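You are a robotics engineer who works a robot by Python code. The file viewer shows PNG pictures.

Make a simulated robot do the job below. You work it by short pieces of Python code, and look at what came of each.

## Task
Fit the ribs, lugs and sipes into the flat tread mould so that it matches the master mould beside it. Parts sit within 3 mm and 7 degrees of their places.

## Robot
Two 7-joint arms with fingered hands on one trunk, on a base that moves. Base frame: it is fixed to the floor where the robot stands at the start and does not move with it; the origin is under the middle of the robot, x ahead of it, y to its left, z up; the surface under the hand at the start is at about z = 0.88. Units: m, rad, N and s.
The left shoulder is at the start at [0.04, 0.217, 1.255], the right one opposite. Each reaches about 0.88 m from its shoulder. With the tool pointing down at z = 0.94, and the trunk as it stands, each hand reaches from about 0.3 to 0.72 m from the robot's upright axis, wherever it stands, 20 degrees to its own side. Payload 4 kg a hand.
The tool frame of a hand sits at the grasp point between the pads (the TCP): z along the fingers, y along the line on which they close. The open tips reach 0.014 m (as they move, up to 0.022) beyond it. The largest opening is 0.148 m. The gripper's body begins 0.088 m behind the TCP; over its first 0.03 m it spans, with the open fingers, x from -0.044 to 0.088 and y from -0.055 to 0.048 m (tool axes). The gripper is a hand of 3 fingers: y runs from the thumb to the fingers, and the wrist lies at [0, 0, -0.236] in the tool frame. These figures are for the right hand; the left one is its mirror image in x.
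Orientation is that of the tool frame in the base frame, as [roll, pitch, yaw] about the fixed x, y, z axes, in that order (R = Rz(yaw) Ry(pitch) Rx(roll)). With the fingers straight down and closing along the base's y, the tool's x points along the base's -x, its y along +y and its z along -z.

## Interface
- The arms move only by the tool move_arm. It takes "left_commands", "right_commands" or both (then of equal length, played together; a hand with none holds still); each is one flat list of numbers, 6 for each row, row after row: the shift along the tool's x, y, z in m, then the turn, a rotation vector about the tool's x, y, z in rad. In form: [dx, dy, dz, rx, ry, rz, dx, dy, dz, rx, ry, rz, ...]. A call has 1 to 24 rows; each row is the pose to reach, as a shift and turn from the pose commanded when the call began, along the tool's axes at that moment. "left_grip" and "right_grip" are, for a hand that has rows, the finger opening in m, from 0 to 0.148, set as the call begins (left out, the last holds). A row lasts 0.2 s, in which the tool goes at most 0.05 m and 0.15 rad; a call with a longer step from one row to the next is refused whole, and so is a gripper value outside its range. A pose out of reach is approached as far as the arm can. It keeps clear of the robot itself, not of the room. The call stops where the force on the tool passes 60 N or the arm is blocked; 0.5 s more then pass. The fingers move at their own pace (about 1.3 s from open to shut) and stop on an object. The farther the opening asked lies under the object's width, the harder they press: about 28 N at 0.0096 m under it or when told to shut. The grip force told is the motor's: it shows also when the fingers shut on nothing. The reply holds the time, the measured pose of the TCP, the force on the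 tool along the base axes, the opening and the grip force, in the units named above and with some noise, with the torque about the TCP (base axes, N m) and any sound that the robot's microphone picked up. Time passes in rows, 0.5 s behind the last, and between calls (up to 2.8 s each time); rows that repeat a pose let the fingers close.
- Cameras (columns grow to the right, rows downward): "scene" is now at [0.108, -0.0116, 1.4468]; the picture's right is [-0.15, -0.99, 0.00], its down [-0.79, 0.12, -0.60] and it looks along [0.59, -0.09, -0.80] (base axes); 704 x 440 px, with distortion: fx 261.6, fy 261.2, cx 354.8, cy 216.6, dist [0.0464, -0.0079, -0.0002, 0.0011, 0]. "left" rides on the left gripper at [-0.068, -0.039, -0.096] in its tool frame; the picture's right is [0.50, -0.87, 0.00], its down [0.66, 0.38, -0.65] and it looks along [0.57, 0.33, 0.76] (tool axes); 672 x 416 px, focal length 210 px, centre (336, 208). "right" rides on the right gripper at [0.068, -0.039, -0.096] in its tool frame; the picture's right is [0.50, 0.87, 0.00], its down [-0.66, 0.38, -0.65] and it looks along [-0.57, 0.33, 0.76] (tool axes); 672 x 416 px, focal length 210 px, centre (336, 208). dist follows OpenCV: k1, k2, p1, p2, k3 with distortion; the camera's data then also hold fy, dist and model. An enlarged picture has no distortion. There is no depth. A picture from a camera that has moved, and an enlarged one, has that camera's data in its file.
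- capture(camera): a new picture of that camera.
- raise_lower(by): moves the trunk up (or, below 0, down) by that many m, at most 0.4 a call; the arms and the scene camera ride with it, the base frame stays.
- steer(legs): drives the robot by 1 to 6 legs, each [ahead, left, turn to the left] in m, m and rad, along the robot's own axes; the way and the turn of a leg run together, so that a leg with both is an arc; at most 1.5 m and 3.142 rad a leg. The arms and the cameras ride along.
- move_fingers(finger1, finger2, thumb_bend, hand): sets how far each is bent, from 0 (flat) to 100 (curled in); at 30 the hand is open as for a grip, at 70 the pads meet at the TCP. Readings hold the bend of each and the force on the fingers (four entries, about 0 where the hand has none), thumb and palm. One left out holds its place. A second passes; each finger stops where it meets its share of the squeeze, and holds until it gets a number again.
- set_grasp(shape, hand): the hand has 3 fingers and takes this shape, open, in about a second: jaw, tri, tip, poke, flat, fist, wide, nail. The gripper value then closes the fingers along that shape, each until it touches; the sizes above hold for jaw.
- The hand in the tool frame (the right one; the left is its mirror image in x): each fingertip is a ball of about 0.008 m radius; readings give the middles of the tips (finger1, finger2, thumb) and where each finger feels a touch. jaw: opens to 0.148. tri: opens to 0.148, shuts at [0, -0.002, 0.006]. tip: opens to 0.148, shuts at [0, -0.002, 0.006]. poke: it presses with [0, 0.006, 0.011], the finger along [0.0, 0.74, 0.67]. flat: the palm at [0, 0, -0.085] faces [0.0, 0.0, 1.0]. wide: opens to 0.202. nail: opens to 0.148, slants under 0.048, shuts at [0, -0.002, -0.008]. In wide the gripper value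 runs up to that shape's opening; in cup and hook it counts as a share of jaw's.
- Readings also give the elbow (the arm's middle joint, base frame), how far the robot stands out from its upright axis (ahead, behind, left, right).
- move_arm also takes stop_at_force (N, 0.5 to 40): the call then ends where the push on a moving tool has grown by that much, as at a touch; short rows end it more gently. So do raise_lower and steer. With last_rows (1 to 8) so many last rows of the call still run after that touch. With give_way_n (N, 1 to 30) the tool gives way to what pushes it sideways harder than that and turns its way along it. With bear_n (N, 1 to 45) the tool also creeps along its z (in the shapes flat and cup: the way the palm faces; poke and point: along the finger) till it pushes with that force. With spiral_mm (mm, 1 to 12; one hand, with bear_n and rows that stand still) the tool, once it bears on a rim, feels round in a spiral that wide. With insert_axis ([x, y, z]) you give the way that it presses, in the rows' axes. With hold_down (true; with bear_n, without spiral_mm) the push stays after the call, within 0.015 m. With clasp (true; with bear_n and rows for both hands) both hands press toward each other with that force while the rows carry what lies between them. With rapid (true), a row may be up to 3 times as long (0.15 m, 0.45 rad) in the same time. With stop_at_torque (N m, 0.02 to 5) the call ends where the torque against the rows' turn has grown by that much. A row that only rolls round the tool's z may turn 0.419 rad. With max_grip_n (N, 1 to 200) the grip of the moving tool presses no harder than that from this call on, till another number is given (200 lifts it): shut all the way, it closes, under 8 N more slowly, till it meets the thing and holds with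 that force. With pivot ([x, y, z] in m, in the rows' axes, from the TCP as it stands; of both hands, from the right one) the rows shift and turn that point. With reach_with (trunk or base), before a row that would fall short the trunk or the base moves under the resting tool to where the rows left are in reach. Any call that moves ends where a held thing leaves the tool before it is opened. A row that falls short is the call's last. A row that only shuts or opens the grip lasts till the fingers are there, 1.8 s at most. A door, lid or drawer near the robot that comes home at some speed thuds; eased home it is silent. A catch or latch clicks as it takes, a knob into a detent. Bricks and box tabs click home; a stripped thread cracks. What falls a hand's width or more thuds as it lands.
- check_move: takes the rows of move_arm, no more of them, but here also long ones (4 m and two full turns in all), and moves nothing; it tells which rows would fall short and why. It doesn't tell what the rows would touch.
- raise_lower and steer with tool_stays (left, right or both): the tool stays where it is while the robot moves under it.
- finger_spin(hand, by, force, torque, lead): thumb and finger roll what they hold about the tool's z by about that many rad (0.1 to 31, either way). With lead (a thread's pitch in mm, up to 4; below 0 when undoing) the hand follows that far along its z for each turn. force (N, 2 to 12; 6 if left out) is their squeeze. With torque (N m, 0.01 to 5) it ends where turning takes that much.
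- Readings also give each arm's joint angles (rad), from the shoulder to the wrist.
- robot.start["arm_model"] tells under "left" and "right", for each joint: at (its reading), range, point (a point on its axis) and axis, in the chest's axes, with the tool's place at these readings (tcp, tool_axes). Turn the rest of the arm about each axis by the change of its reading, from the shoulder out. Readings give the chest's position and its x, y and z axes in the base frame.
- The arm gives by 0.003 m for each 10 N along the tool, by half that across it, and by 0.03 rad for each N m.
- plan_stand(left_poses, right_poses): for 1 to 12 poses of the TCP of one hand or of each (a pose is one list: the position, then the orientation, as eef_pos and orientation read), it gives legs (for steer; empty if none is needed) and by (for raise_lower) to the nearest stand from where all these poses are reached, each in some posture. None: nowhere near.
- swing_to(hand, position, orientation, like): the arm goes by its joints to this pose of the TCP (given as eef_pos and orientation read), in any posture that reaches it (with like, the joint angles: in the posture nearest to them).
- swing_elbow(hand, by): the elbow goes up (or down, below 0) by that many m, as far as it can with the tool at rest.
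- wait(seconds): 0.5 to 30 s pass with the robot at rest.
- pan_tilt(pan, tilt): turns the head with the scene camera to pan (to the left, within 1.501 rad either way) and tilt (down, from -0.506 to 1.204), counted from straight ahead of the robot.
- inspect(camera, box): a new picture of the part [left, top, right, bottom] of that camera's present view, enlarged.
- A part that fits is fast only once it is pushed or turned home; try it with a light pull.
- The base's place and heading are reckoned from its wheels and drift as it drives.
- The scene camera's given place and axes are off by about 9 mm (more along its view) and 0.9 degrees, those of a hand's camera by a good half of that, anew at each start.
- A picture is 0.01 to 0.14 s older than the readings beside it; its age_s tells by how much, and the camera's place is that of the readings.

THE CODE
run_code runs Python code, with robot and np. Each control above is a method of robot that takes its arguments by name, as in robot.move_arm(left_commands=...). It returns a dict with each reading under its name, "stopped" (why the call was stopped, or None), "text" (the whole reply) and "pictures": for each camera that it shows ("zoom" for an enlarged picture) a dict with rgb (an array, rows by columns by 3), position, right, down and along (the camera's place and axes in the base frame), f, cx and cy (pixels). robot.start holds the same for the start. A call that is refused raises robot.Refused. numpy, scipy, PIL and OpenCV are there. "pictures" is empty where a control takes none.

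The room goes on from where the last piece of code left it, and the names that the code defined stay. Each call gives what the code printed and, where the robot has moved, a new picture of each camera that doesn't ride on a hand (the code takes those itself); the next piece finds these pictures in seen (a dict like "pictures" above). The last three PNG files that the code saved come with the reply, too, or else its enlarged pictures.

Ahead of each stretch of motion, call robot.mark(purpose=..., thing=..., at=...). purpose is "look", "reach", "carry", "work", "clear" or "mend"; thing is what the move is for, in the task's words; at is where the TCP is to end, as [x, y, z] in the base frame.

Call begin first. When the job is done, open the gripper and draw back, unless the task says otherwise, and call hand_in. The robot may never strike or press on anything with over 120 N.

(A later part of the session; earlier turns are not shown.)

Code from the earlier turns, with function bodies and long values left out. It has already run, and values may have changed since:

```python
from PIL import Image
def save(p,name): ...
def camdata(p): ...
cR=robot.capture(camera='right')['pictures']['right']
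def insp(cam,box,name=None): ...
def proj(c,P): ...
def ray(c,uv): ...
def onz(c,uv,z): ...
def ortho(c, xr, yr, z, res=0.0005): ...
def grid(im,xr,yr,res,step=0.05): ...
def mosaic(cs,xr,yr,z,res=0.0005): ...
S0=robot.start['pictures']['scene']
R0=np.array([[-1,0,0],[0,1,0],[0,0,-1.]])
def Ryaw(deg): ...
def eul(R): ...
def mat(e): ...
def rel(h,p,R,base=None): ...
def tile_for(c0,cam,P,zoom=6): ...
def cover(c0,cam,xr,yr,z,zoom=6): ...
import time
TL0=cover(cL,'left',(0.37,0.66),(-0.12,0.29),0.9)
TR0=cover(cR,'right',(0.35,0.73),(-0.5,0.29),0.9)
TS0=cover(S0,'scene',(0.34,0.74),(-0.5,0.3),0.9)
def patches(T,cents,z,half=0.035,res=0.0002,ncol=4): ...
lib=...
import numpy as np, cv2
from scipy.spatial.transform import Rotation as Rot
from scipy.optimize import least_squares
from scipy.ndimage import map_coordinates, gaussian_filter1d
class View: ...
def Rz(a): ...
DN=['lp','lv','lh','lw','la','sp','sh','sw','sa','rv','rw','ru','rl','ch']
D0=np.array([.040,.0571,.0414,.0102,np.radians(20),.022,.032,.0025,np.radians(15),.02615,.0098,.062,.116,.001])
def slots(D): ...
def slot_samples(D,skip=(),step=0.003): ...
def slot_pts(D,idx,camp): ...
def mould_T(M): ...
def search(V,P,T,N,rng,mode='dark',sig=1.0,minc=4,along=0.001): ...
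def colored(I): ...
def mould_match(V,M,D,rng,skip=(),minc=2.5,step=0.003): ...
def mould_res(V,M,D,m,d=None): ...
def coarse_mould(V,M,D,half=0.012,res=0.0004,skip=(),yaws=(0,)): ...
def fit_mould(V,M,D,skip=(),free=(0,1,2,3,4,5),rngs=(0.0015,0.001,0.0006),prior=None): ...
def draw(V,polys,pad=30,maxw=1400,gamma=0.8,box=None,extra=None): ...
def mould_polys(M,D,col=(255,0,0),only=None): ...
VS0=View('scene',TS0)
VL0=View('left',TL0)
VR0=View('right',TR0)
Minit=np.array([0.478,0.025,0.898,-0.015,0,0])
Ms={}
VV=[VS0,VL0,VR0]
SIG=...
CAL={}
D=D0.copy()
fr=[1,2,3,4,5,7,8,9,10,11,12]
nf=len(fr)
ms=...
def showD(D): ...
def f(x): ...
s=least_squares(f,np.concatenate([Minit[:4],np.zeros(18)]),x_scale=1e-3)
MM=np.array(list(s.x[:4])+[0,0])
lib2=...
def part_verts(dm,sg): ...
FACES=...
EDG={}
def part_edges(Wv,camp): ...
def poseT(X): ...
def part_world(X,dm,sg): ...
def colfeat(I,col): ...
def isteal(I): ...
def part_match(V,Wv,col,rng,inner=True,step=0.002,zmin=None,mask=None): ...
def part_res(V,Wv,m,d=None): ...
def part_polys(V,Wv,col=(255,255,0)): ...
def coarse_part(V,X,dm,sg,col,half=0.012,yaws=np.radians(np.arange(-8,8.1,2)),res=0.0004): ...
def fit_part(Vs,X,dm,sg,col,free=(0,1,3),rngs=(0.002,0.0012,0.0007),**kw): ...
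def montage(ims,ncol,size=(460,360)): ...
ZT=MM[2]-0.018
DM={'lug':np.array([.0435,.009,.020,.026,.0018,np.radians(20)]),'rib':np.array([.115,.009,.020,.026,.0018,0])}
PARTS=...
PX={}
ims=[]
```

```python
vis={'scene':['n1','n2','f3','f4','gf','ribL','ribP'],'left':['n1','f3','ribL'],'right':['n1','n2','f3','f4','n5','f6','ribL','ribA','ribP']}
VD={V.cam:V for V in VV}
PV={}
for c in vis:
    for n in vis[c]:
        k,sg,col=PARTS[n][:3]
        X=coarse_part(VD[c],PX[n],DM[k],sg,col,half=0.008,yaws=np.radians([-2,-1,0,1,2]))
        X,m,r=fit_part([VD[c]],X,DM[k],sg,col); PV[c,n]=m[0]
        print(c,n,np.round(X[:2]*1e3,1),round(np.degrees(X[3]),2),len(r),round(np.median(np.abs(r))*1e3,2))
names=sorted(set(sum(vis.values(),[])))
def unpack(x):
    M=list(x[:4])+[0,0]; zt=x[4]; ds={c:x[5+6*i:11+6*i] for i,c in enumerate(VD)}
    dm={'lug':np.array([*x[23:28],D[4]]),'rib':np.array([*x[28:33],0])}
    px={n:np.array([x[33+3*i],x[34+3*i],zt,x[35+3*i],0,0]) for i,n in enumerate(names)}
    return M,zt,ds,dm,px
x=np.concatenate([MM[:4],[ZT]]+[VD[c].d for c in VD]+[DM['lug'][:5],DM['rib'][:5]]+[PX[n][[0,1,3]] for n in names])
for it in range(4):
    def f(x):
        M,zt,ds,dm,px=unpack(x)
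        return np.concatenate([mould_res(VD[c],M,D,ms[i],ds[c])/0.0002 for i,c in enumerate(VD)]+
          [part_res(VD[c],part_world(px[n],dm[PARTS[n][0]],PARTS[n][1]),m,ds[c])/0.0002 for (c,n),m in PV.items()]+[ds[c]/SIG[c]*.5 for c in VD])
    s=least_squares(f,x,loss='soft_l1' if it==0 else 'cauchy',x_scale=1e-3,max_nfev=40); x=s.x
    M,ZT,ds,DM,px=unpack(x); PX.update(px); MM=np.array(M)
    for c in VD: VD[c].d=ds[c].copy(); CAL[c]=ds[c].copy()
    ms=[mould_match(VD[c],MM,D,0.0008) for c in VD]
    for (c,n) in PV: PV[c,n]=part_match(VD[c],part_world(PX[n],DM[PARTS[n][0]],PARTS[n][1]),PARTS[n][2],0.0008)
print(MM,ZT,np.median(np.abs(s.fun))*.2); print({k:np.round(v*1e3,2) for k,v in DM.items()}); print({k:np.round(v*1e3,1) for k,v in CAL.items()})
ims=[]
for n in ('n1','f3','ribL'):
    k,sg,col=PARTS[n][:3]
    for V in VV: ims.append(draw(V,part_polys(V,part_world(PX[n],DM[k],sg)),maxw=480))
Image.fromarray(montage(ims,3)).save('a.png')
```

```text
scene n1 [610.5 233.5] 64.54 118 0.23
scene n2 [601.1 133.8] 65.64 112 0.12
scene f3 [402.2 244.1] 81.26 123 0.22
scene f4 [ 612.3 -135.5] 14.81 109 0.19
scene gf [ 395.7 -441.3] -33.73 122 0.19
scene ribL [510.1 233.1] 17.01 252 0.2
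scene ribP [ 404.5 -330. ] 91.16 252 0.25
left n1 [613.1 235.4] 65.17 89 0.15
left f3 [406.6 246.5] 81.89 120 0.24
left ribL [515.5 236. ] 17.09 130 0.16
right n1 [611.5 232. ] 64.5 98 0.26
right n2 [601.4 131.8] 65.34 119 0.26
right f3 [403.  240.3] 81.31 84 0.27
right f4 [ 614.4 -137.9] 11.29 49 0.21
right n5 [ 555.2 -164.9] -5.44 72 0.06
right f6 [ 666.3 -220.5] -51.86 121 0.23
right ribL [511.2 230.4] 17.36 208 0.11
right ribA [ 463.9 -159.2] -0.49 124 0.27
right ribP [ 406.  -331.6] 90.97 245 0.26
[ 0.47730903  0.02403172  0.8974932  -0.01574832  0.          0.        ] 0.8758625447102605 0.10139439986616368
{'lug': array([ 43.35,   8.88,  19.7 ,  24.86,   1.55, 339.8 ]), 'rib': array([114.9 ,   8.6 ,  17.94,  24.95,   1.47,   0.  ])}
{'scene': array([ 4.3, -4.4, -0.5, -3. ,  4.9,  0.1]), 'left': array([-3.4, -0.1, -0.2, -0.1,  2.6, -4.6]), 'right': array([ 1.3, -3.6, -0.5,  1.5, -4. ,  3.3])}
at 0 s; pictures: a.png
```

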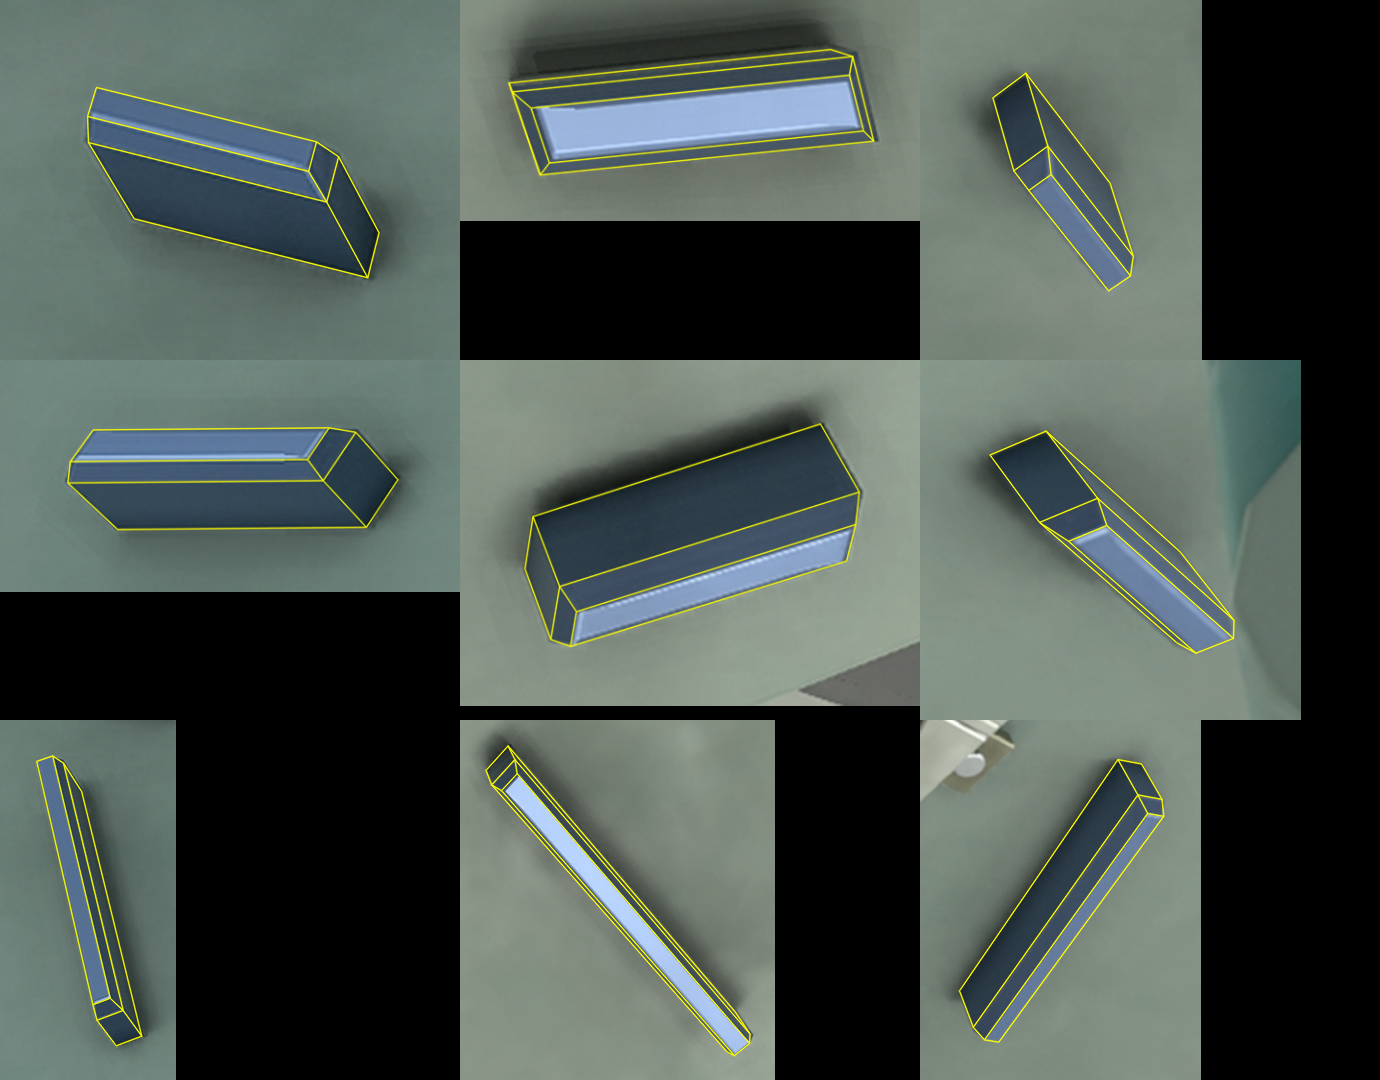

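```python
print('wall foot scene',onz(S0,np.array([[540,254],[600,249]]),0.0))
print('wall foot right',onz(cR,np.array([[2,80],[75,66]]),0.0))
print('table far edge',onz(S0,np.array([[129,187],[474,158]]),0.876),'near',onz(S0,np.array([[58,321],[536,260]]),0.876))
for z in (0.1,0.2,0.3): print('shelf/base front at z',z,onz(S0,np.array([[195,332],[453,297],[370,309]]),z))
def pose6(p,yaw): return list(p)+list(eul(Ryaw(yaw)))
Lp=[pose6((0.51,0.235,0.90),17),pose6((0.505,0.085,0.91),90),pose6((0.61,0.235,0.90),65),pose6((0.40,0.245,0.90),81),pose6((0.65,0.13,0.91),17),pose6((0.65,0.04,0.91),17),pose6((0.65,0.01,0.95),17),pose6((0.65,0.01,0.91),17)]
Rp=[pose6((0.662,-0.40,0.90),60),pose6((0.662,-0.40,0.96),60),pose6((0.678,-0.30,0.90),60),pose6((0.678,-0.30,0.96),60),pose6((0.667,-0.22,0.90),-52),pose6((0.396,-0.44,0.9),-34),pose6((0.65,-0.02,0.91),17),pose6((0.65,-0.075,0.91),17),pose6((0.45,0.085,0.91),90),pose6((0.535,0.045,0.91),19)]
r=robot.plan_stand(left_poses=Lp,right_poses=Rp); print(r['text'])
a=insp('scene',[420,120,704,300])
```

```text
wall foot scene [[ 7.32391778e-01 -1.25427131e+00  2.22044605e-16]
 [ 7.14931935e-01 -1.62586992e+00 -2.22044605e-16]]
wall foot right [[ 1.36022056 -1.5969104   0.        ]
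 [ 1.08856961 -1.24877881  0.        ]]
table far edge [[ 0.73587337  0.55477241  0.876     ]
 [ 0.71100073 -0.49353144  0.876     ]] near [[ 0.35963574  0.55881629  0.876     ]
 [ 0.3406401  -0.48355435  0.876     ]]
shelf/base front at z 0.1 [[ 0.54258785  0.69068705  0.1       ]
 [ 0.51782398 -0.58967548  0.1       ]
 [ 0.51866124 -0.15267519  0.1       ]]
shelf/base front at z 0.2 [[ 0.51031967  0.63854219  0.2       ]
 [ 0.48739452 -0.54675333  0.2       ]
 [ 0.48816961 -0.14220035  0.2       ]]
shelf/base front at z 0.3 [[ 0.47805149  0.58639732  0.3       ]
 [ 0.45696506 -0.50383118  0.3       ]
 [ 0.45767798 -0.1317255   0.3       ]]
legs: [[0.15, -0.075, 0.0]]
by: -0.3
at 0 s; pictures: scene, 083_zoom.png
```

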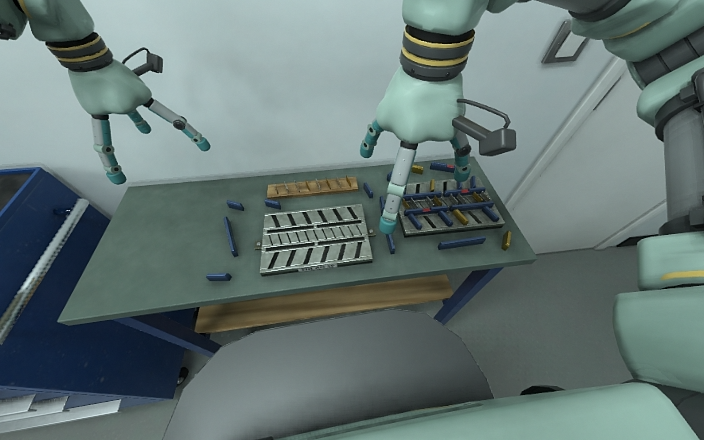

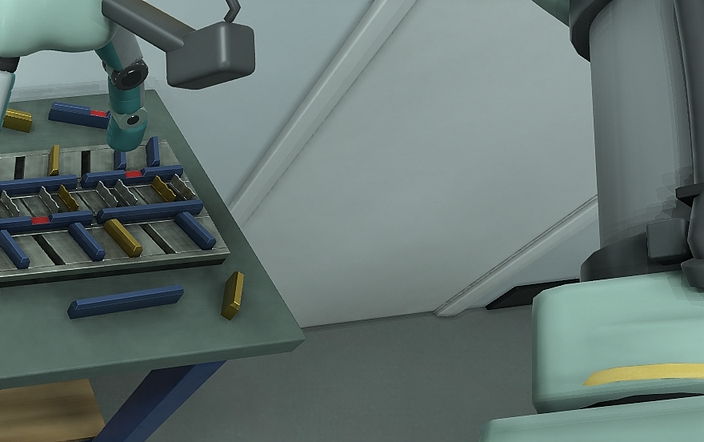

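```python
print('skirting',onz(a,np.array([[487,308],[535,303],[437,313],[305,327]]),0.0))
b=insp('right',[300,0,672,200])
c=insp('left',[380,110,672,330])
print(onz(cR,np.array([[355,30],[375,52],[400,60],[425,57]]),0.0))
print(onz(cR,np.array([[355,30],[375,52],[400,60],[425,57]]),0.2))
```

```text
skirting [[ 7.17252513e-01 -1.73597529e+00  0.00000000e+00]
 [ 7.12271086e-01 -1.87062046e+00  2.22044605e-16]
 [ 7.22944861e-01 -1.59769708e+00 -2.22044605e-16]
 [ 7.35543579e-01 -1.23850828e+00  0.00000000e+00]]
[[ 0.25684012 -0.08444209  0.        ]
 [ 0.27697649  0.04681706  0.        ]
 [ 0.24028511  0.17572489  0.        ]
 [ 0.1684277   0.27594539  0.        ]]
[[ 0.26243818 -0.09739837  0.2       ]
 [ 0.27944851  0.01348367  0.2       ]
 [ 0.24845322  0.12237941  0.2       ]
 [ 0.1877512   0.20704135  0.2       ]]
at 0 s; pictures: 085_zoom.png, 086_zoom.png
```

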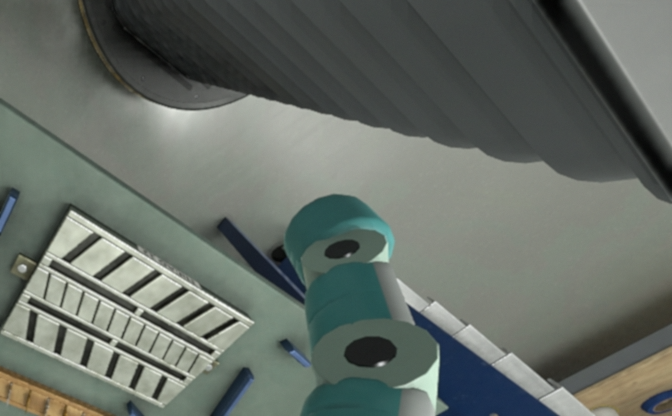

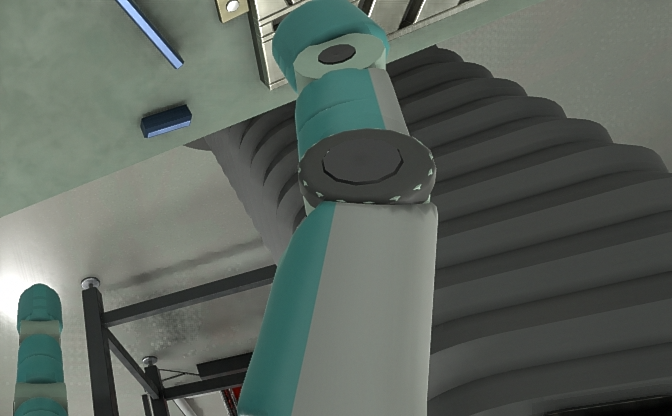

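```python
LOG=[]
def st(r,hs=('left','right'),full=False):
    global LAST
    LAST=r; LOG.append({k:v for k,v in r.items() if k!='pictures'})
    print('t',r['t'],'stopped:',r['stopped'])
    for h in hs:
        e=np.array(r[h+'_orientation']); R=mat(e); d=Rot.from_matrix(R@R0.T).as_euler('xyz',degrees=True)
        print(h,np.round(np.array(r[h+'_eef_pos'])*1e3,1),'rpy',np.round(d,2),'F',r[h+'_wrist_force'],'T',r[h+'_wrist_torque'],'w',r[h+'_width'],'g',r[h+'_grip_force'])
        if full: print('  tips',r[h+'_fingertips'],'bend',r[h+'_bend'],'ff',r[h+'_finger forces'],'q',r[h+'_joint angles'])
    known=('t:','left_','right_','trunk travel','robot x','stands out','chest ','head pan')
    for l in r['text'].split('\n'):
        if not l.startswith(known): print('  |',l)
robot.mark(purpose='reach',thing='ribs, lugs and sipes at the back of the bench',at=[0.573,0.29,1.125])
r=robot.steer(legs=[[0.06,0,0]],tool_stays='left'); st(r,full=True); print(r['robot x, y, heading'],r['chest position'],r['stands out'])
```

```text
t 2.0 stopped: None
left [ 570.9  289.7 1125.3] rpy [-0.03 -0.06 -0.03] F [-0.1, -0.6, -0.6] T [0.0, -0.01, 0.02] w 0.1479 g 0.1
  tips [[-0.0711, 0.042, 0.0055], [0.0708, 0.0409, 0.0059], [-0.0006, -0.0822, 0.0065]] bend [30.0, 30.0, 30.0] ff [0.1, 0.1, 0.0, 0.0, 0.0, 0.1] q [1.873, 0.84, -1.684, 1.649, -2.051, 2.046, -1.45]
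right [ 418.3 -128.5 1191.8] rpy [ 0.03  0.06 -0.03] F [0.4, 0.6, -0.3] T [0.0, -0.01, 0.0] w 0.148 g 0.0
  tips [[0.0717, 0.041, 0.0063], [-0.0707, 0.0411, 0.0058], [-0.0005, -0.0822, 0.006]] bend [30.0, 30.0, 30.0] ff [0.0, 0.0, 0.1, 0.1, 0.0, 0.0] q [1.843, 0.595, -1.271, 2.14, -1.958, 2.285, 2.375]
[0.059, -0.0008, -0.001] [0.0646, 0.0009, 1.2548] [0.607, 0.276, 0.54, 0.467]
at 2 s; pictures: scene
```

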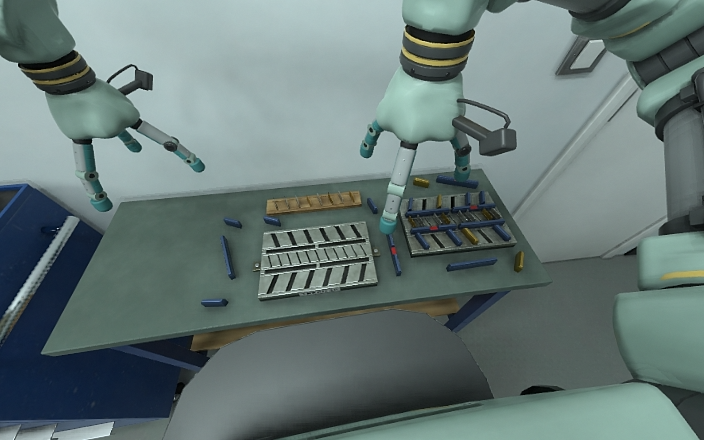

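```python
VIEWS=[]
def look(cam,regs,zoom=6,z=0.9,keep=True):
    c=robot.capture(camera=cam)['pictures'][cam]
    H,W=c['rgb'].shape[:2]; P=[]
    for xr,yr in regs:
        X,Y=np.meshgrid(np.linspace(*xr,40),np.linspace(*yr,40))
        for zz in (z-0.02,z+0.02): P.append(np.stack([X,Y,np.full_like(X,zz)],-1).reshape(-1,3))
    P=np.vstack(P); P=P[(P-c['position'])@c['along']>0.03]
    uv=proj(c,P); uv=uv[(uv[:,0]>0)&(uv[:,0]<W)&(uv[:,1]>0)&(uv[:,1]<H)]
    w,h=int(np.ceil(W/zoom)),int(np.ceil(H/zoom)); T=[]
    for l in np.arange(uv[:,0].min()-2,uv[:,0].max(),w-5):
        for t in np.arange(uv[:,1].min()-2,uv[:,1].max(),h-5):
            if ((uv[:,0]>l+2)&(uv[:,0]<l+w)&(uv[:,1]>t+2)&(uv[:,1]<t+h)).any():
                l_=int(np.clip(l,0,W-w)); t_=int(np.clip(t,0,H-h)); T.append(insp(cam,[l_,t_,l_+w,t_+h]))
    V=View(cam,T); V.d=CAL[cam].copy(); V.raw=c; V.rd={k:v for k,v in LAST.items() if k not in('pictures','text')}
    if keep: VIEWS.append(V)
    return V
def png(im,name): Image.fromarray(im).save(name)
VS1=look('scene',[((0.36,0.72),(-0.48,0.28))])
VR1=look('right',[((0.36,0.72),(-0.48,0.28))])
VL1=look('left',[((0.37,0.66),(-0.11,0.28))])
png(grid(VS1.ortho((0.36,0.72),(-0.50,-0.12),0.905,0.0003),(0.36,0.72),(-0.50,-0.12),0.0003),'a.png')
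png(grid(VR1.ortho((0.36,0.72),(-0.50,-0.12),0.905,0.0003),(0.36,0.72),(-0.50,-0.12),0.0003),'b.png')
png(np.vstack([grid(V.ortho((0.61,0.70),(-0.12,0.17),0.90,0.0002),(0.61,0.70),(-0.12,0.17),0.0002,0.02) for V in (VS1,VR1)]),'c.png')
```

```text
at 2 s; pictures: a.png, b.png, c.png
```

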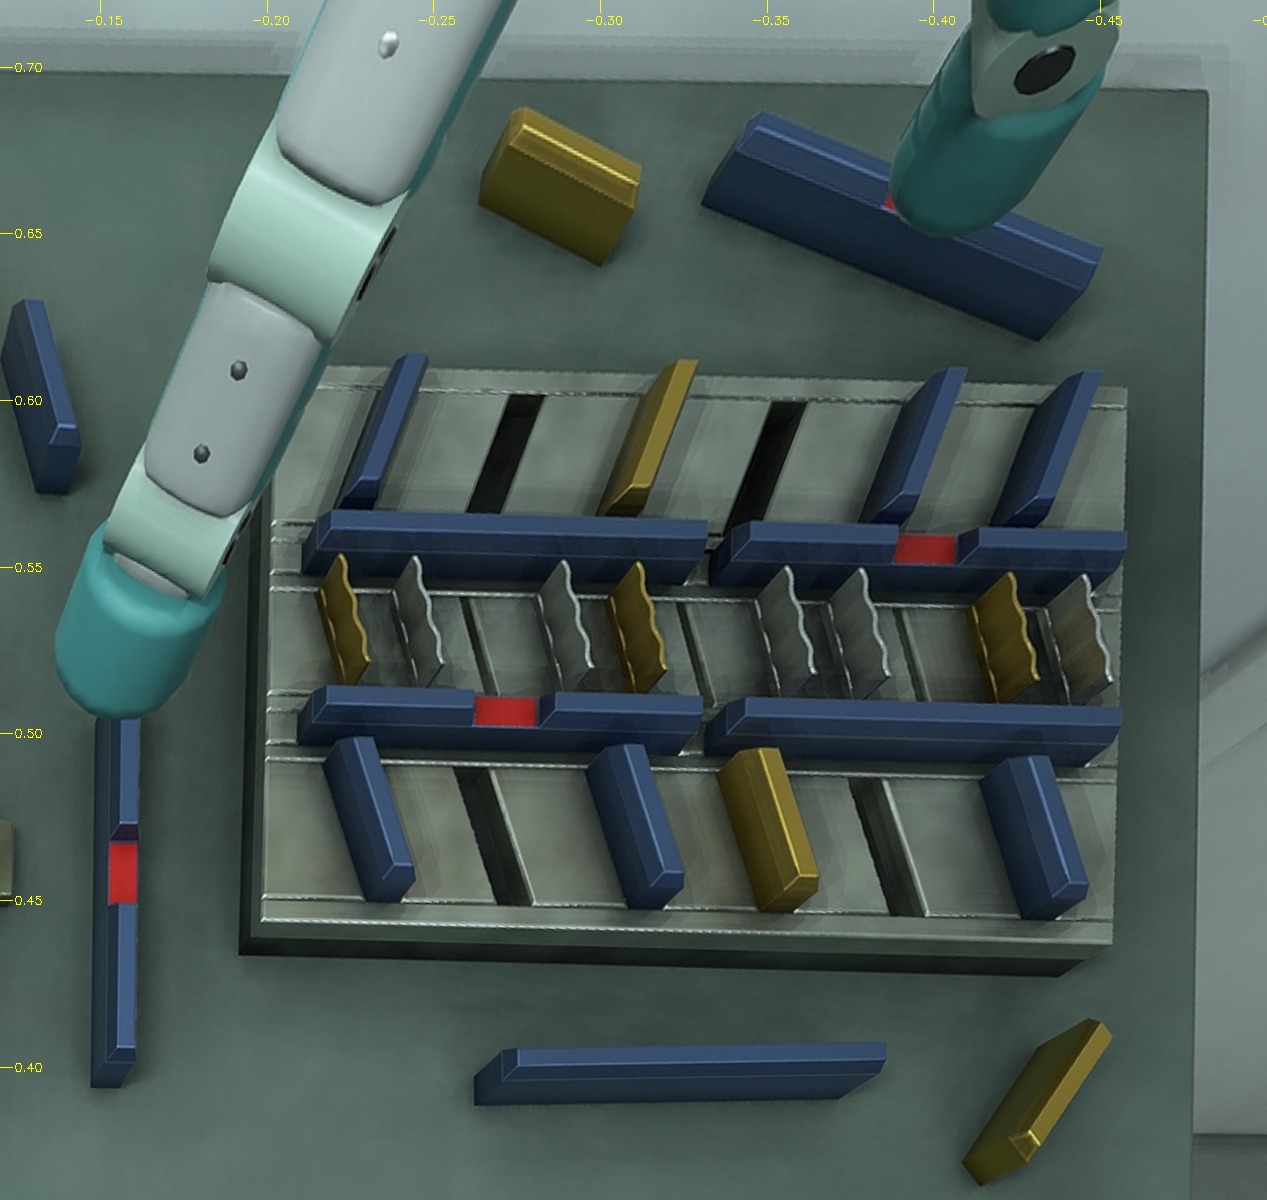

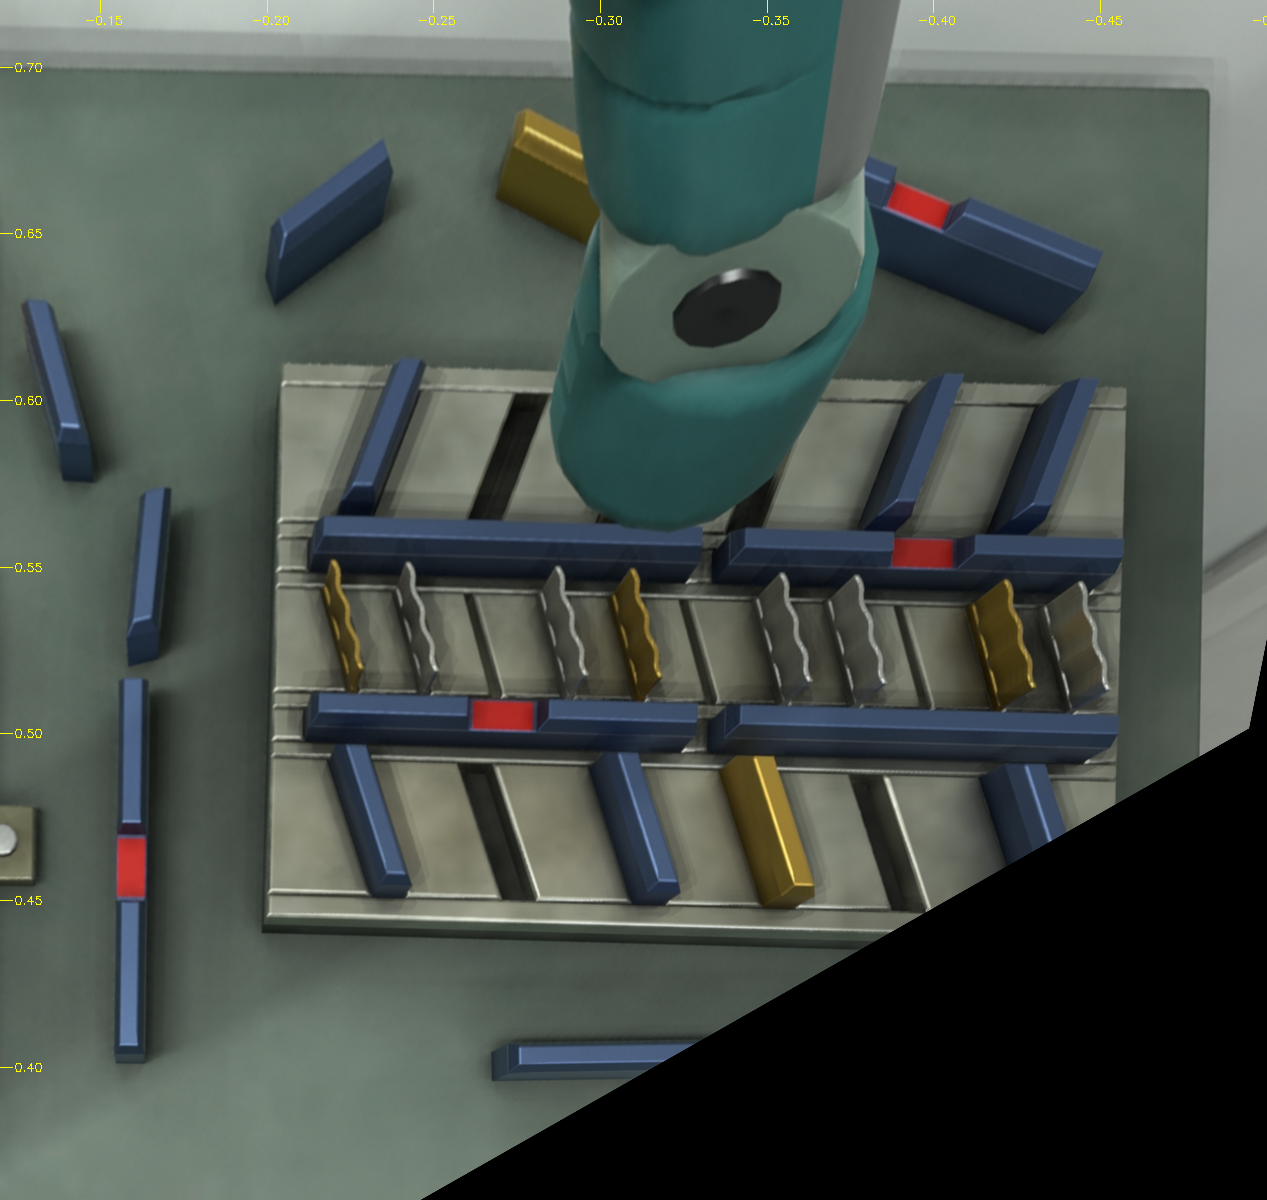

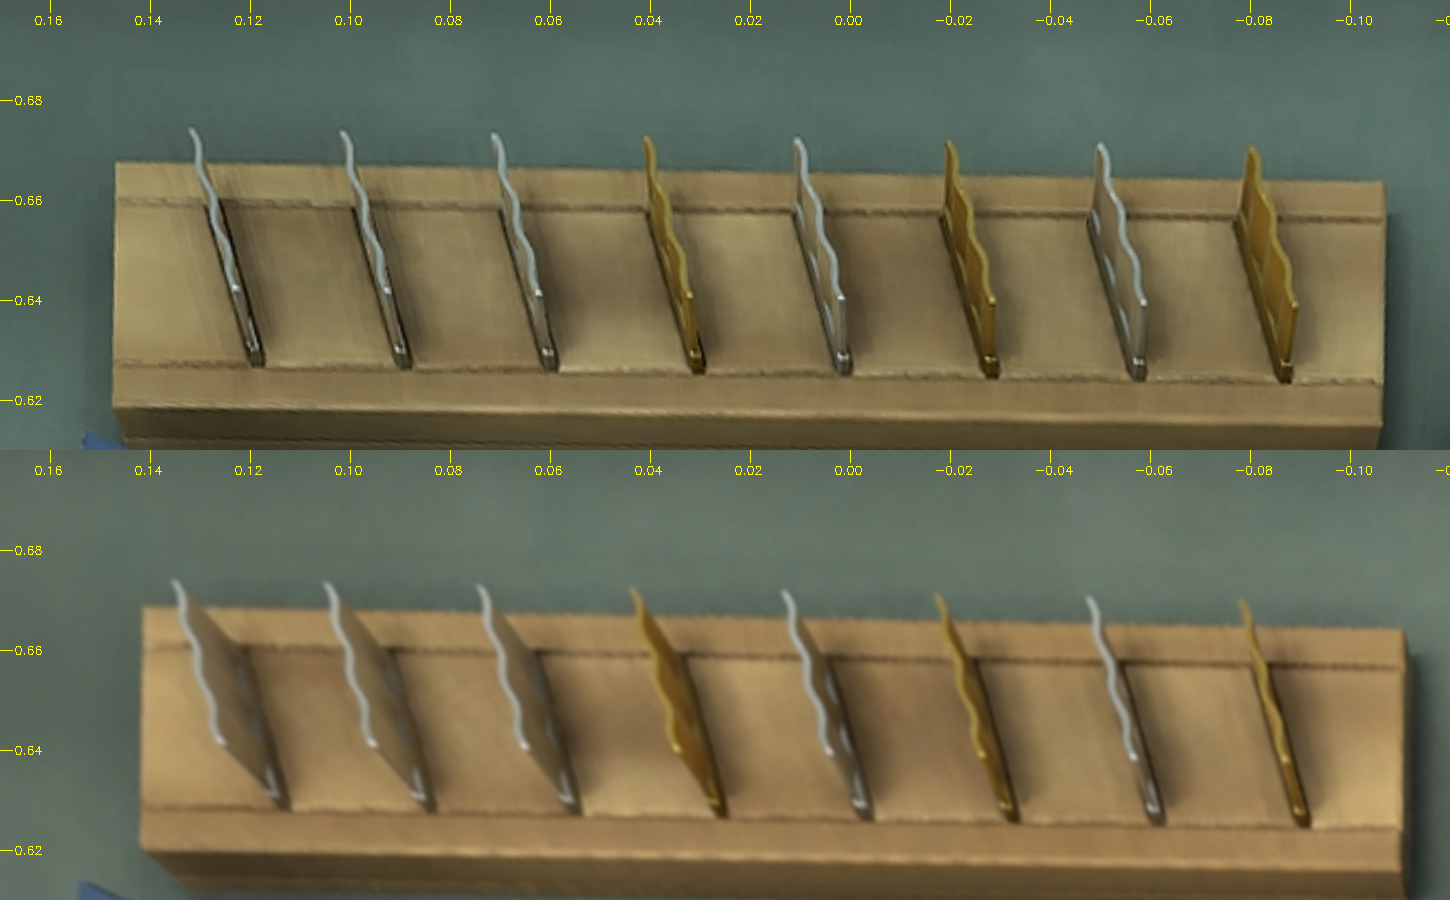

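```python
PARTS['ribB']=('rib',0,'blue',.660,-.395,67); PX['ribB']=np.array([.660,-.395,ZT,np.radians(67),0,0])
DM={'lug':np.array([.0435,.009,.019,.025,.0016,D[4]]),'rib':np.array([.115,.009,.019,.025,.0016,0])}
def jointBA(Vs,vis,iters=3,prior=None,fixz=None):
    global MM,ZT
    names=sorted(set(sum(vis,[]))); cams=sorted(set(V.cam for V in Vs)); PV={}; ms=[]
    for i,V in enumerate(Vs):
        M=coarse_mould(V,MM,D,half=0.008); M,m,r=fit_mould(V,M,D); ms.append(m)
        for n in vis[i]:
            k,sg,col=PARTS[n][:3]; X0=PX[n].copy(); X0[2]=ZT
            X=coarse_part(V,X0,DM[k],sg,col,half=0.008,yaws=np.radians([-2,-1,0,1,2]))
            X,m,r=fit_part([V],X,DM[k],sg,col); PV[i,n]=m[0]
    nc=len(cams); nv=len(Vs); o1=5+6*nc; o2=o1+6*nv
    def unpack(x):
        ds=[x[5+6*cams.index(V.cam):11+6*cams.index(V.cam)]+x[o1+6*i:o1+6*i+6] for i,V in enumerate(Vs)]
        return list(x[:4])+[0,0],x[4],ds,{n:np.array([x[o2+3*i],x[o2+1+3*i],x[4],x[o2+2+3*i],0,0]) for i,n in enumerate(names)}
    x=np.concatenate([MM[:4],[ZT]]+[CAL[c] for c in cams]+[np.zeros(6*nv)]+[PX[n][[0,1,3]] for n in names])
    for it in range(iters):
        def f(x):
            M,zt,ds,px=unpack(x)
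            e=np.concatenate([mould_res(V,M,D,ms[i],ds[i])/0.0002 for i,V in enumerate(Vs)]+
              [part_res(Vs[i],part_world(px[n],DM[PARTS[n][0]],PARTS[n][1]),m,ds[i])/0.0002 for (i,n),m in PV.items()])
            if it>0: e=np.sign(e)*np.sqrt(np.log1p(e*e))
            return np.concatenate([e*0.5]+[x[5+6*j:11+6*j]/SIG[c] for j,c in enumerate(cams)]+[x[o1:o2]/np.tile([.0003]*3+[.001]*3,nv)])
        s=least_squares(f,x,x_scale=1e-3,max_nfev=15); x=s.x
        M,ZT,ds,px=unpack(x); PX.update(px); MM=np.array(M)
        for i,V in enumerate(Vs): V.d=ds[i].copy()
        for j,c in enumerate(cams): CAL[c]=x[5+6*j:11+6*j].copy()
        ms=[mould_match(V,MM,D,0.0008) for V in Vs]
        for (i,n) in PV: PV[i,n]=part_match(Vs[i],part_world(PX[n],DM[PARTS[n][0]],PARTS[n][1]),PARTS[n][2],0.0008)
    print('mould',np.round(MM[:3]*1e3,1),round(np.degrees(MM[3]),2),'table',round(ZT*1e3,1),'res',round(np.median(np.abs(s.fun))*.4,3))
    for c in cams: print(c,np.round(CAL[c]*1e3,1))
    print('per view',np.round(x[o1:o2].reshape(-1,6)*1e3,1))
    for n in names: print(n,np.round(PX[n][:2]*1e3,1),round(np.degrees(PX[n][3]),2))
VIS1=[['n1','n2','f3','f4','gf','gn','ribL','ribP','ribB'],['n1','n2','f4','n5','f6','ribL','ribA','ribB'],['n1','f3','ribL']]
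t0=time.time(); jointBA([VS1,VR1,VL1],VIS1); print(time.time()-t0)
ims=[draw(V,part_polys(V,part_world(PX[n],DM[PARTS[n][0]],PARTS[n][1])),maxw=480) for V,l in zip([VS1,VR1,VL1],VIS1) for n in l]
png(montage(ims,5,(290,230)),'a.png')
```

```text
mould [476.8  23.8 897.8] -0.88 table 876.1 res 0.12
left [-2.8 -0.2  0.5  3.   1.4 -3.7]
right [ 1.6 -2.5 -0.5  3.  -4.7  1.6]
scene [ 4.2 -4.8 -1.2 -3.4  4.8 -0.3]
per view [[ 0.  -0.  -0.  -0.   0.1 -0. ]
 [ 0.  -0.  -0.   0.1 -0.2  0.1]
 [-0.  -0.   0.   0.1  0.1 -0.1]]
f3 [402.3 246.4] 81.97
f4 [ 614.4 -135.9] 15.34
f6 [ 668.5 -220.8] -52.52
gf [ 396.6 -444.6] -33.44
gn [ 680.  -296.5] 62.74
n1 [611.7 235.7] 65.05
n2 [602.2 135.2] 65.99
n5 [ 556.7 -164.5] -5.26
ribA [ 463.3 -159. ] -0.68
ribB [ 667.3 -401.9] 68.02
ribL [511.4 235.7] 17.08
ribP [ 405.7 -332.9] 91.02
31.88921093940735
at 2 s; pictures: a.png
```

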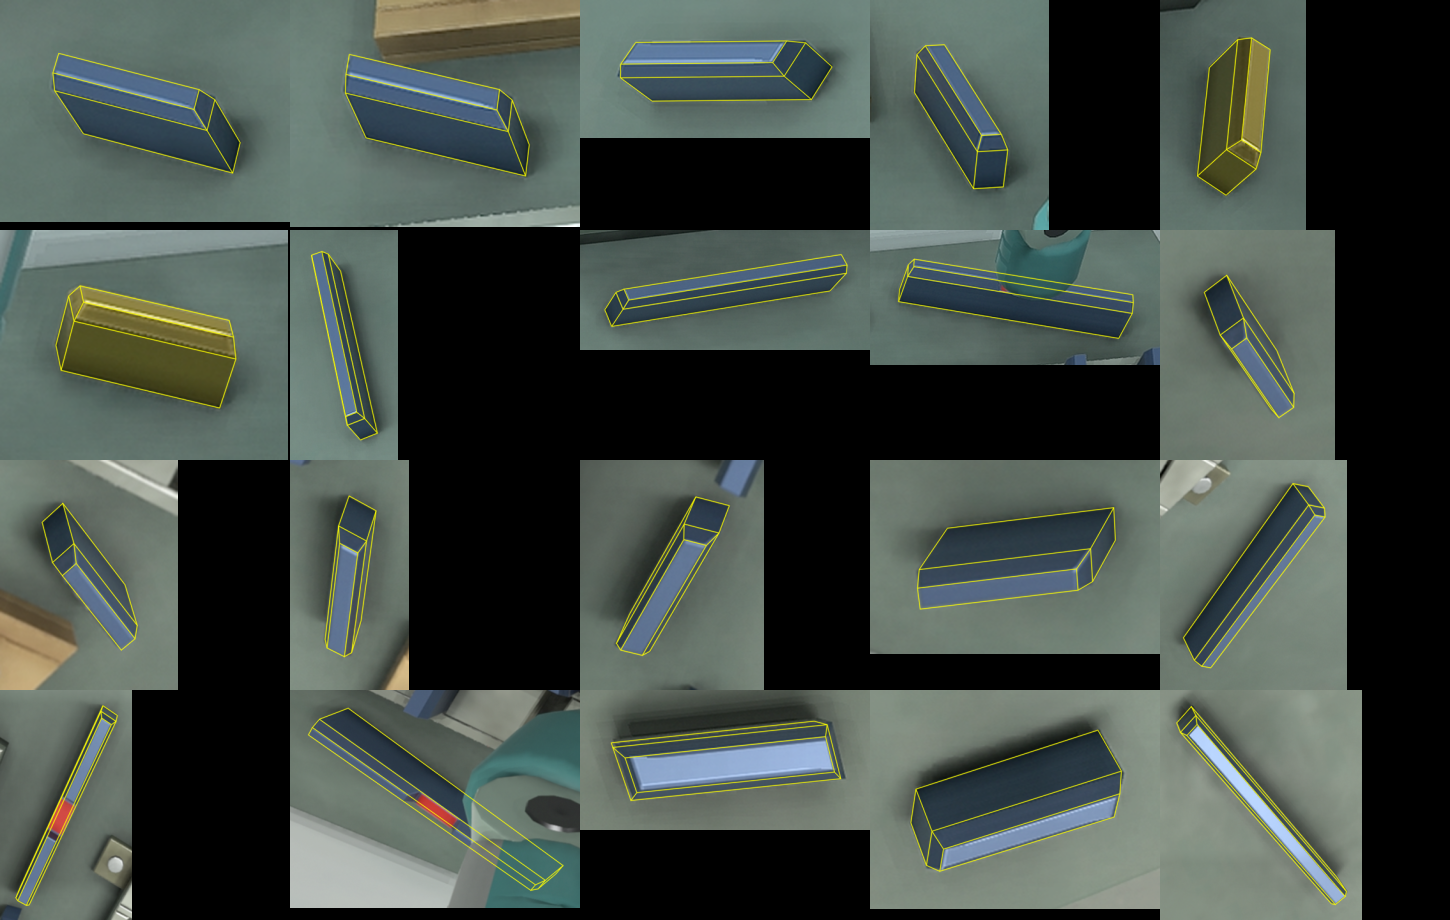

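```python
lib3=r'''
from scipy.spatial.transform import Slerp
def cur(h): return np.array(LAST[h+'_eef_pos'],float),mat(LAST[h+'_orientation'])
def bez(P,n=200):
    P=[np.asarray(p,float) for p in P]; t=np.linspace(0,1,n)[:,None]
    while len(P)>1: P=[a*(1-t)+b*t for a,b in zip(P[:-1],P[1:])]
    return P[0]
def make_path(p0,Ra,p1,Rb,up=0.0,h0=0.0,h1=0.0,down=0.0,mid=None,rw=(0.0,1.0),v=0.04,w=0.135,dyaw=None,nmin=2,ramp=1.5):
    Zv=np.array([0,0,1.]); a=p0+up*Zv; b=np.asarray(p1,float)+down*Zv
    cp=[a,a+h0*Zv]+([np.asarray(m) for m in mid] if mid is not None else [])+[b+h1*Zv,b]
    B=bez(cp,400); sB=np.r_[0,np.cumsum(np.linalg.norm(np.diff(B,axis=0),axis=1))]; sB=sB/max(sB[-1],1e-9) if sB[-1]>1e-6 else np.linspace(0,1,400)
    u=np.clip((sB-rw[0])/(rw[1]-rw[0]),0,1); u=0.5*u+0.5*(3*u*u-2*u**3)
    P=np.vstack([np.linspace(p0,a,40),B,np.linspace(b,p1,40)]); U=np.r_[np.zeros(40),u,np.ones(40)]
    if dyaw is None: rv=Rot.from_matrix(Rb@Ra.T).as_rotvec(); Rf=lambda x: Rot.from_rotvec(rv*x).as_matrix()@Ra; ang=np.linalg.norm(rv)
    else:
        rv=Rot.from_matrix(Rb@(Rz(dyaw)@Ra).T).as_rotvec(); Rf=lambda x: Rot.from_rotvec(rv*x).as_matrix()@Rz(dyaw*x)@Ra; ang=abs(dyaw)+np.linalg.norm(rv)
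    vv=np.r_[np.full(40,min(v,0.016)),np.full(400,v),np.full(39,min(v,0.016))]
    c=np.r_[0,np.cumsum(np.maximum(np.linalg.norm(np.diff(P,axis=0),axis=1)/vv,np.diff(U)*ang/w)+1e-9)]; T=c[-1]
    N=max(nmin,int(np.ceil(T+ramp))); tt=np.linspace(0,N,N*50+1); sp=np.minimum(1,np.minimum(tt,N-tt)/min(ramp,N/2)+1e-6); cs=np.r_[0,np.cumsum((sp[1:]+sp[:-1])/2)]; cs=cs/cs[-1]*T
    out=[]
    for k in range(1,N+1):
        x=cs[k*50]; out.append((np.array([np.interp(x,c,P[:,j]) for j in range(3)]),Rf(np.interp(x,c,U))))
    return out
def rows_of(base,poses): return [float(x) for p,R in poses for x in rel(None,p,R,base)]
def run(paths,grips={},check=True,show=True,bases=None,**kw):
    """paths: hand -> list of poses (absolute, counted from the hand's present pose)"""
    n=max(len(p) for p in paths.values()); paths={h:list(p)+[p[-1]]*(n-len(p)) for h,p in paths.items()}
    base={h:(bases or {}).get(h) or here(h) for h in paths}
    for i0 in range(0,n,24):
        args={h+'_commands':rows_of(base[h],p[i0:i0+24]) for h,p in paths.items()}
        if check:
            t=robot.check_move(**args)['text']
            if 'every row is in reach' not in t: print(t); raise RuntimeError('not in reach')
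        if i0==0: args.update({h+'_grip':g for h,g in grips.items() if g is not None})
        r=robot.move_arm(**args,**kw)
        for h,p in paths.items(): base[h]=p[min(i0+24,n)-1]; AIM[h]=None if r['stopped'] or 'bear_n' in kw else base[h]
        if r['stopped']: break
    st(r,tuple(paths),full=show); return r
AIM=globals().get('AIM',{'left':None,'right':None})
def here(h): return AIM[h] if AIM[h] is not None else cur(h)
'''
open('vlib3.py','w').write(lib3); exec(lib3)
def grasp_pose(n,yaw,z,off=(0,-0.004)):
    # off: where the part's middle is to lie in the tool's x,y
    R=Ryaw(yaw); p=np.array([PX[n][0],PX[n][1],z])-R@np.array([off[0],off[1],0]); return p,R
p,R=grasp_pose('ribL',np.degrees(PX['ribL'][3]),0.945)
path=make_path(*here('left'),p,R,h1=0.05,rw=(0,0.85))
print(len(path))
robot.mark(purpose='reach',thing='plain rib',at=list(p))
r=run({'left':path},{'left':0.03})
VL2=look('left',[((0.40,0.66),(-0.05,0.28))],zoom=4)
save(VL2.raw,'a.png')
z=insp('scene',[170,100,330,300])
```

```text
7
t 4.8 stopped: None
left [510.1 238.8 946.6] rpy [ 0.21 -0.29 16.88] F [0.1, 0.1, -0.5] T [-0.02, 0.04, 0.0] w 0.0298 g 0.0
  tips [[-0.0196, 0.0115, 0.0063], [0.0197, 0.0107, 0.0061], [-0.0001, -0.0234, 0.0062]] bend [62.0, 62.0, 62.0] ff [0.0, 0.1, 0.0, 0.1, 0.0, 0.0] q [1.443, 0.86, -1.634, 1.972, -2.258, 1.754, -0.691]
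  | left joints allow a turn about the tool's z of: [2.443, -4.189]
at 5 s; pictures: scene, a.png
```

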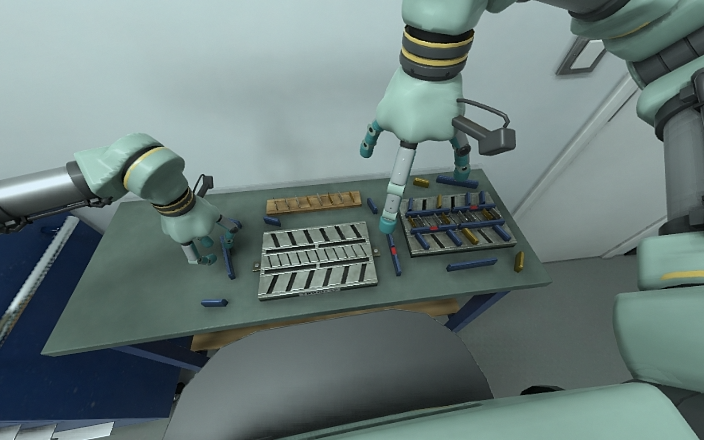

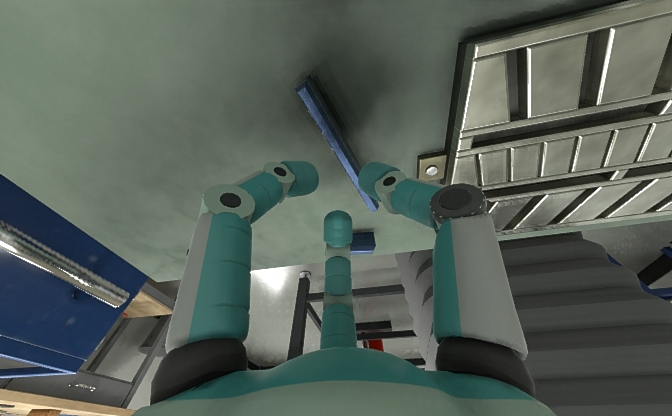

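```python
zs=insp('scene',[150,190,267,290])
cr=robot.capture(camera='right')['pictures']['right']
uv=proj(cr,np.array([0.51,0.239,0.98])); print(uv)
zr=insp('right',[int(uv[0]-56),int(uv[1]-40),int(uv[0]+56),int(uv[1]+40)])
zl=insp('left',[190,120,490,306])
```

```text
[462.15941339 234.36752474]
at 5 s; pictures: 146_zoom.png, 148_zoom.png, 149_zoom.png
```

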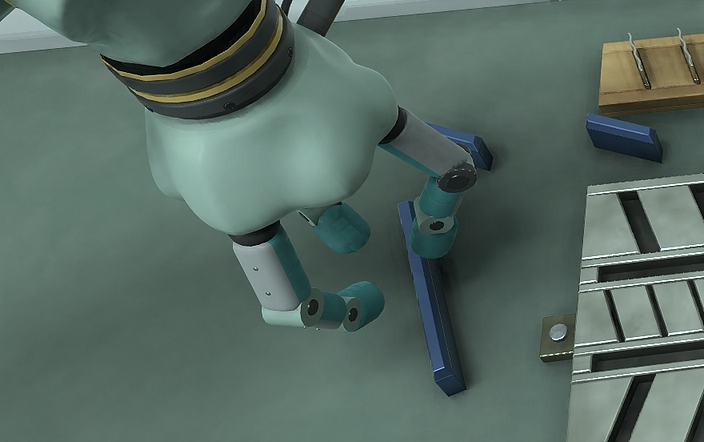

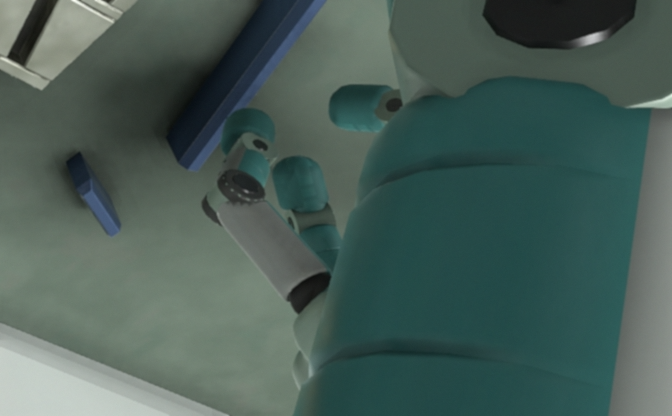

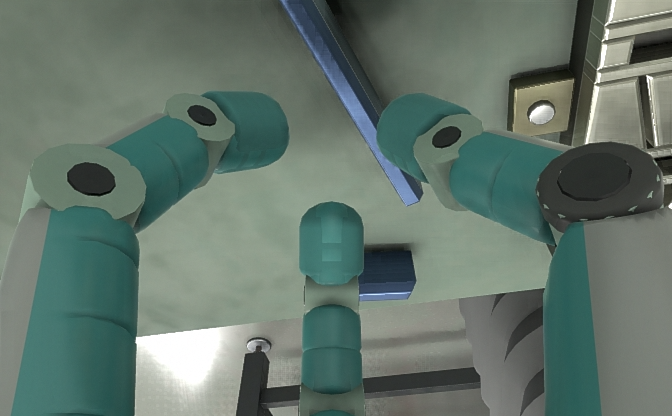

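```python
def plane_ortho(V,O,ex,ey,ur,vr,res):
    us=np.arange(*ur,res); vs=np.arange(*vr,res); U,W=np.meshgrid(us,vs)
    uv=V.proj(O+U[...,None]*ex+W[...,None]*ey).astype(np.float32)
    im=cv2.remap(V.im,uv[...,0],uv[...,1],cv2.INTER_LINEAR); im=(255*(im/255.)**0.8).astype(np.uint8)
    for u in np.arange(np.ceil(ur[0]/0.01)*0.01,ur[1],0.01):
        c=int((u-ur[0])/res); cv2.line(im,(c,0),(c,10),(255,255,0),1); cv2.putText(im,'%d'%round(u*1e3),(c-8,22),cv2.FONT_HERSHEY_SIMPLEX,0.4,(255,255,0),1)
    for v in np.arange(np.ceil(vr[0]/0.01)*0.01,vr[1],0.01):
        c=int((v-vr[0])/res); cv2.line(im,(0,c),(10,c),(255,255,0),1); cv2.putText(im,'%d'%round(v*1e3),(12,c+4),cv2.FONT_HERSHEY_SIMPLEX,0.4,(255,255,0),1)
    return im
Vf=View('left',[zl]); Vf.d=CAL['left']
p,R=cur('left'); tips=np.array(LAST['left_fingertips'])
ims=[]
for k in (0,2):
    e=tips[k].copy(); e[2]=0; rr=np.linalg.norm(e); e/=rr
    im=plane_ortho(Vf,p,R@e,R[:,2],(0,0.09),(-0.06,0.03),0.00015)
    cv2.circle(im,(int(rr/0.00015),int((tips[k][2]+0.06)/0.00015)),int(0.008/0.00015),(255,0,0),1); ims.append(im)
    n=np.cross(e,[0,0,1]); n*=np.sign(n@np.array([-0.068,-0.039,0]))
    for uv in ([(202,115),(91,178)] if k==0 else [(447,136),(594,176)]):
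        o,d=Vf.ray(np.array(uv)); o=R.T@(o-p); d=R.T@d; t=(0.008-o@n)/(d@n); q=o+t*d; print(k,'axle r,z',round(q@e*1e3,1),round(q[2]*1e3,1))
png(np.hstack(ims),'a.png')
```

```text
0 axle r,z 38.0 -9.8
0 axle r,z 49.8 -38.1
2 axle r,z 29.9 -11.6
2 axle r,z 48.7 -37.0
at 5 s; pictures: a.png
```

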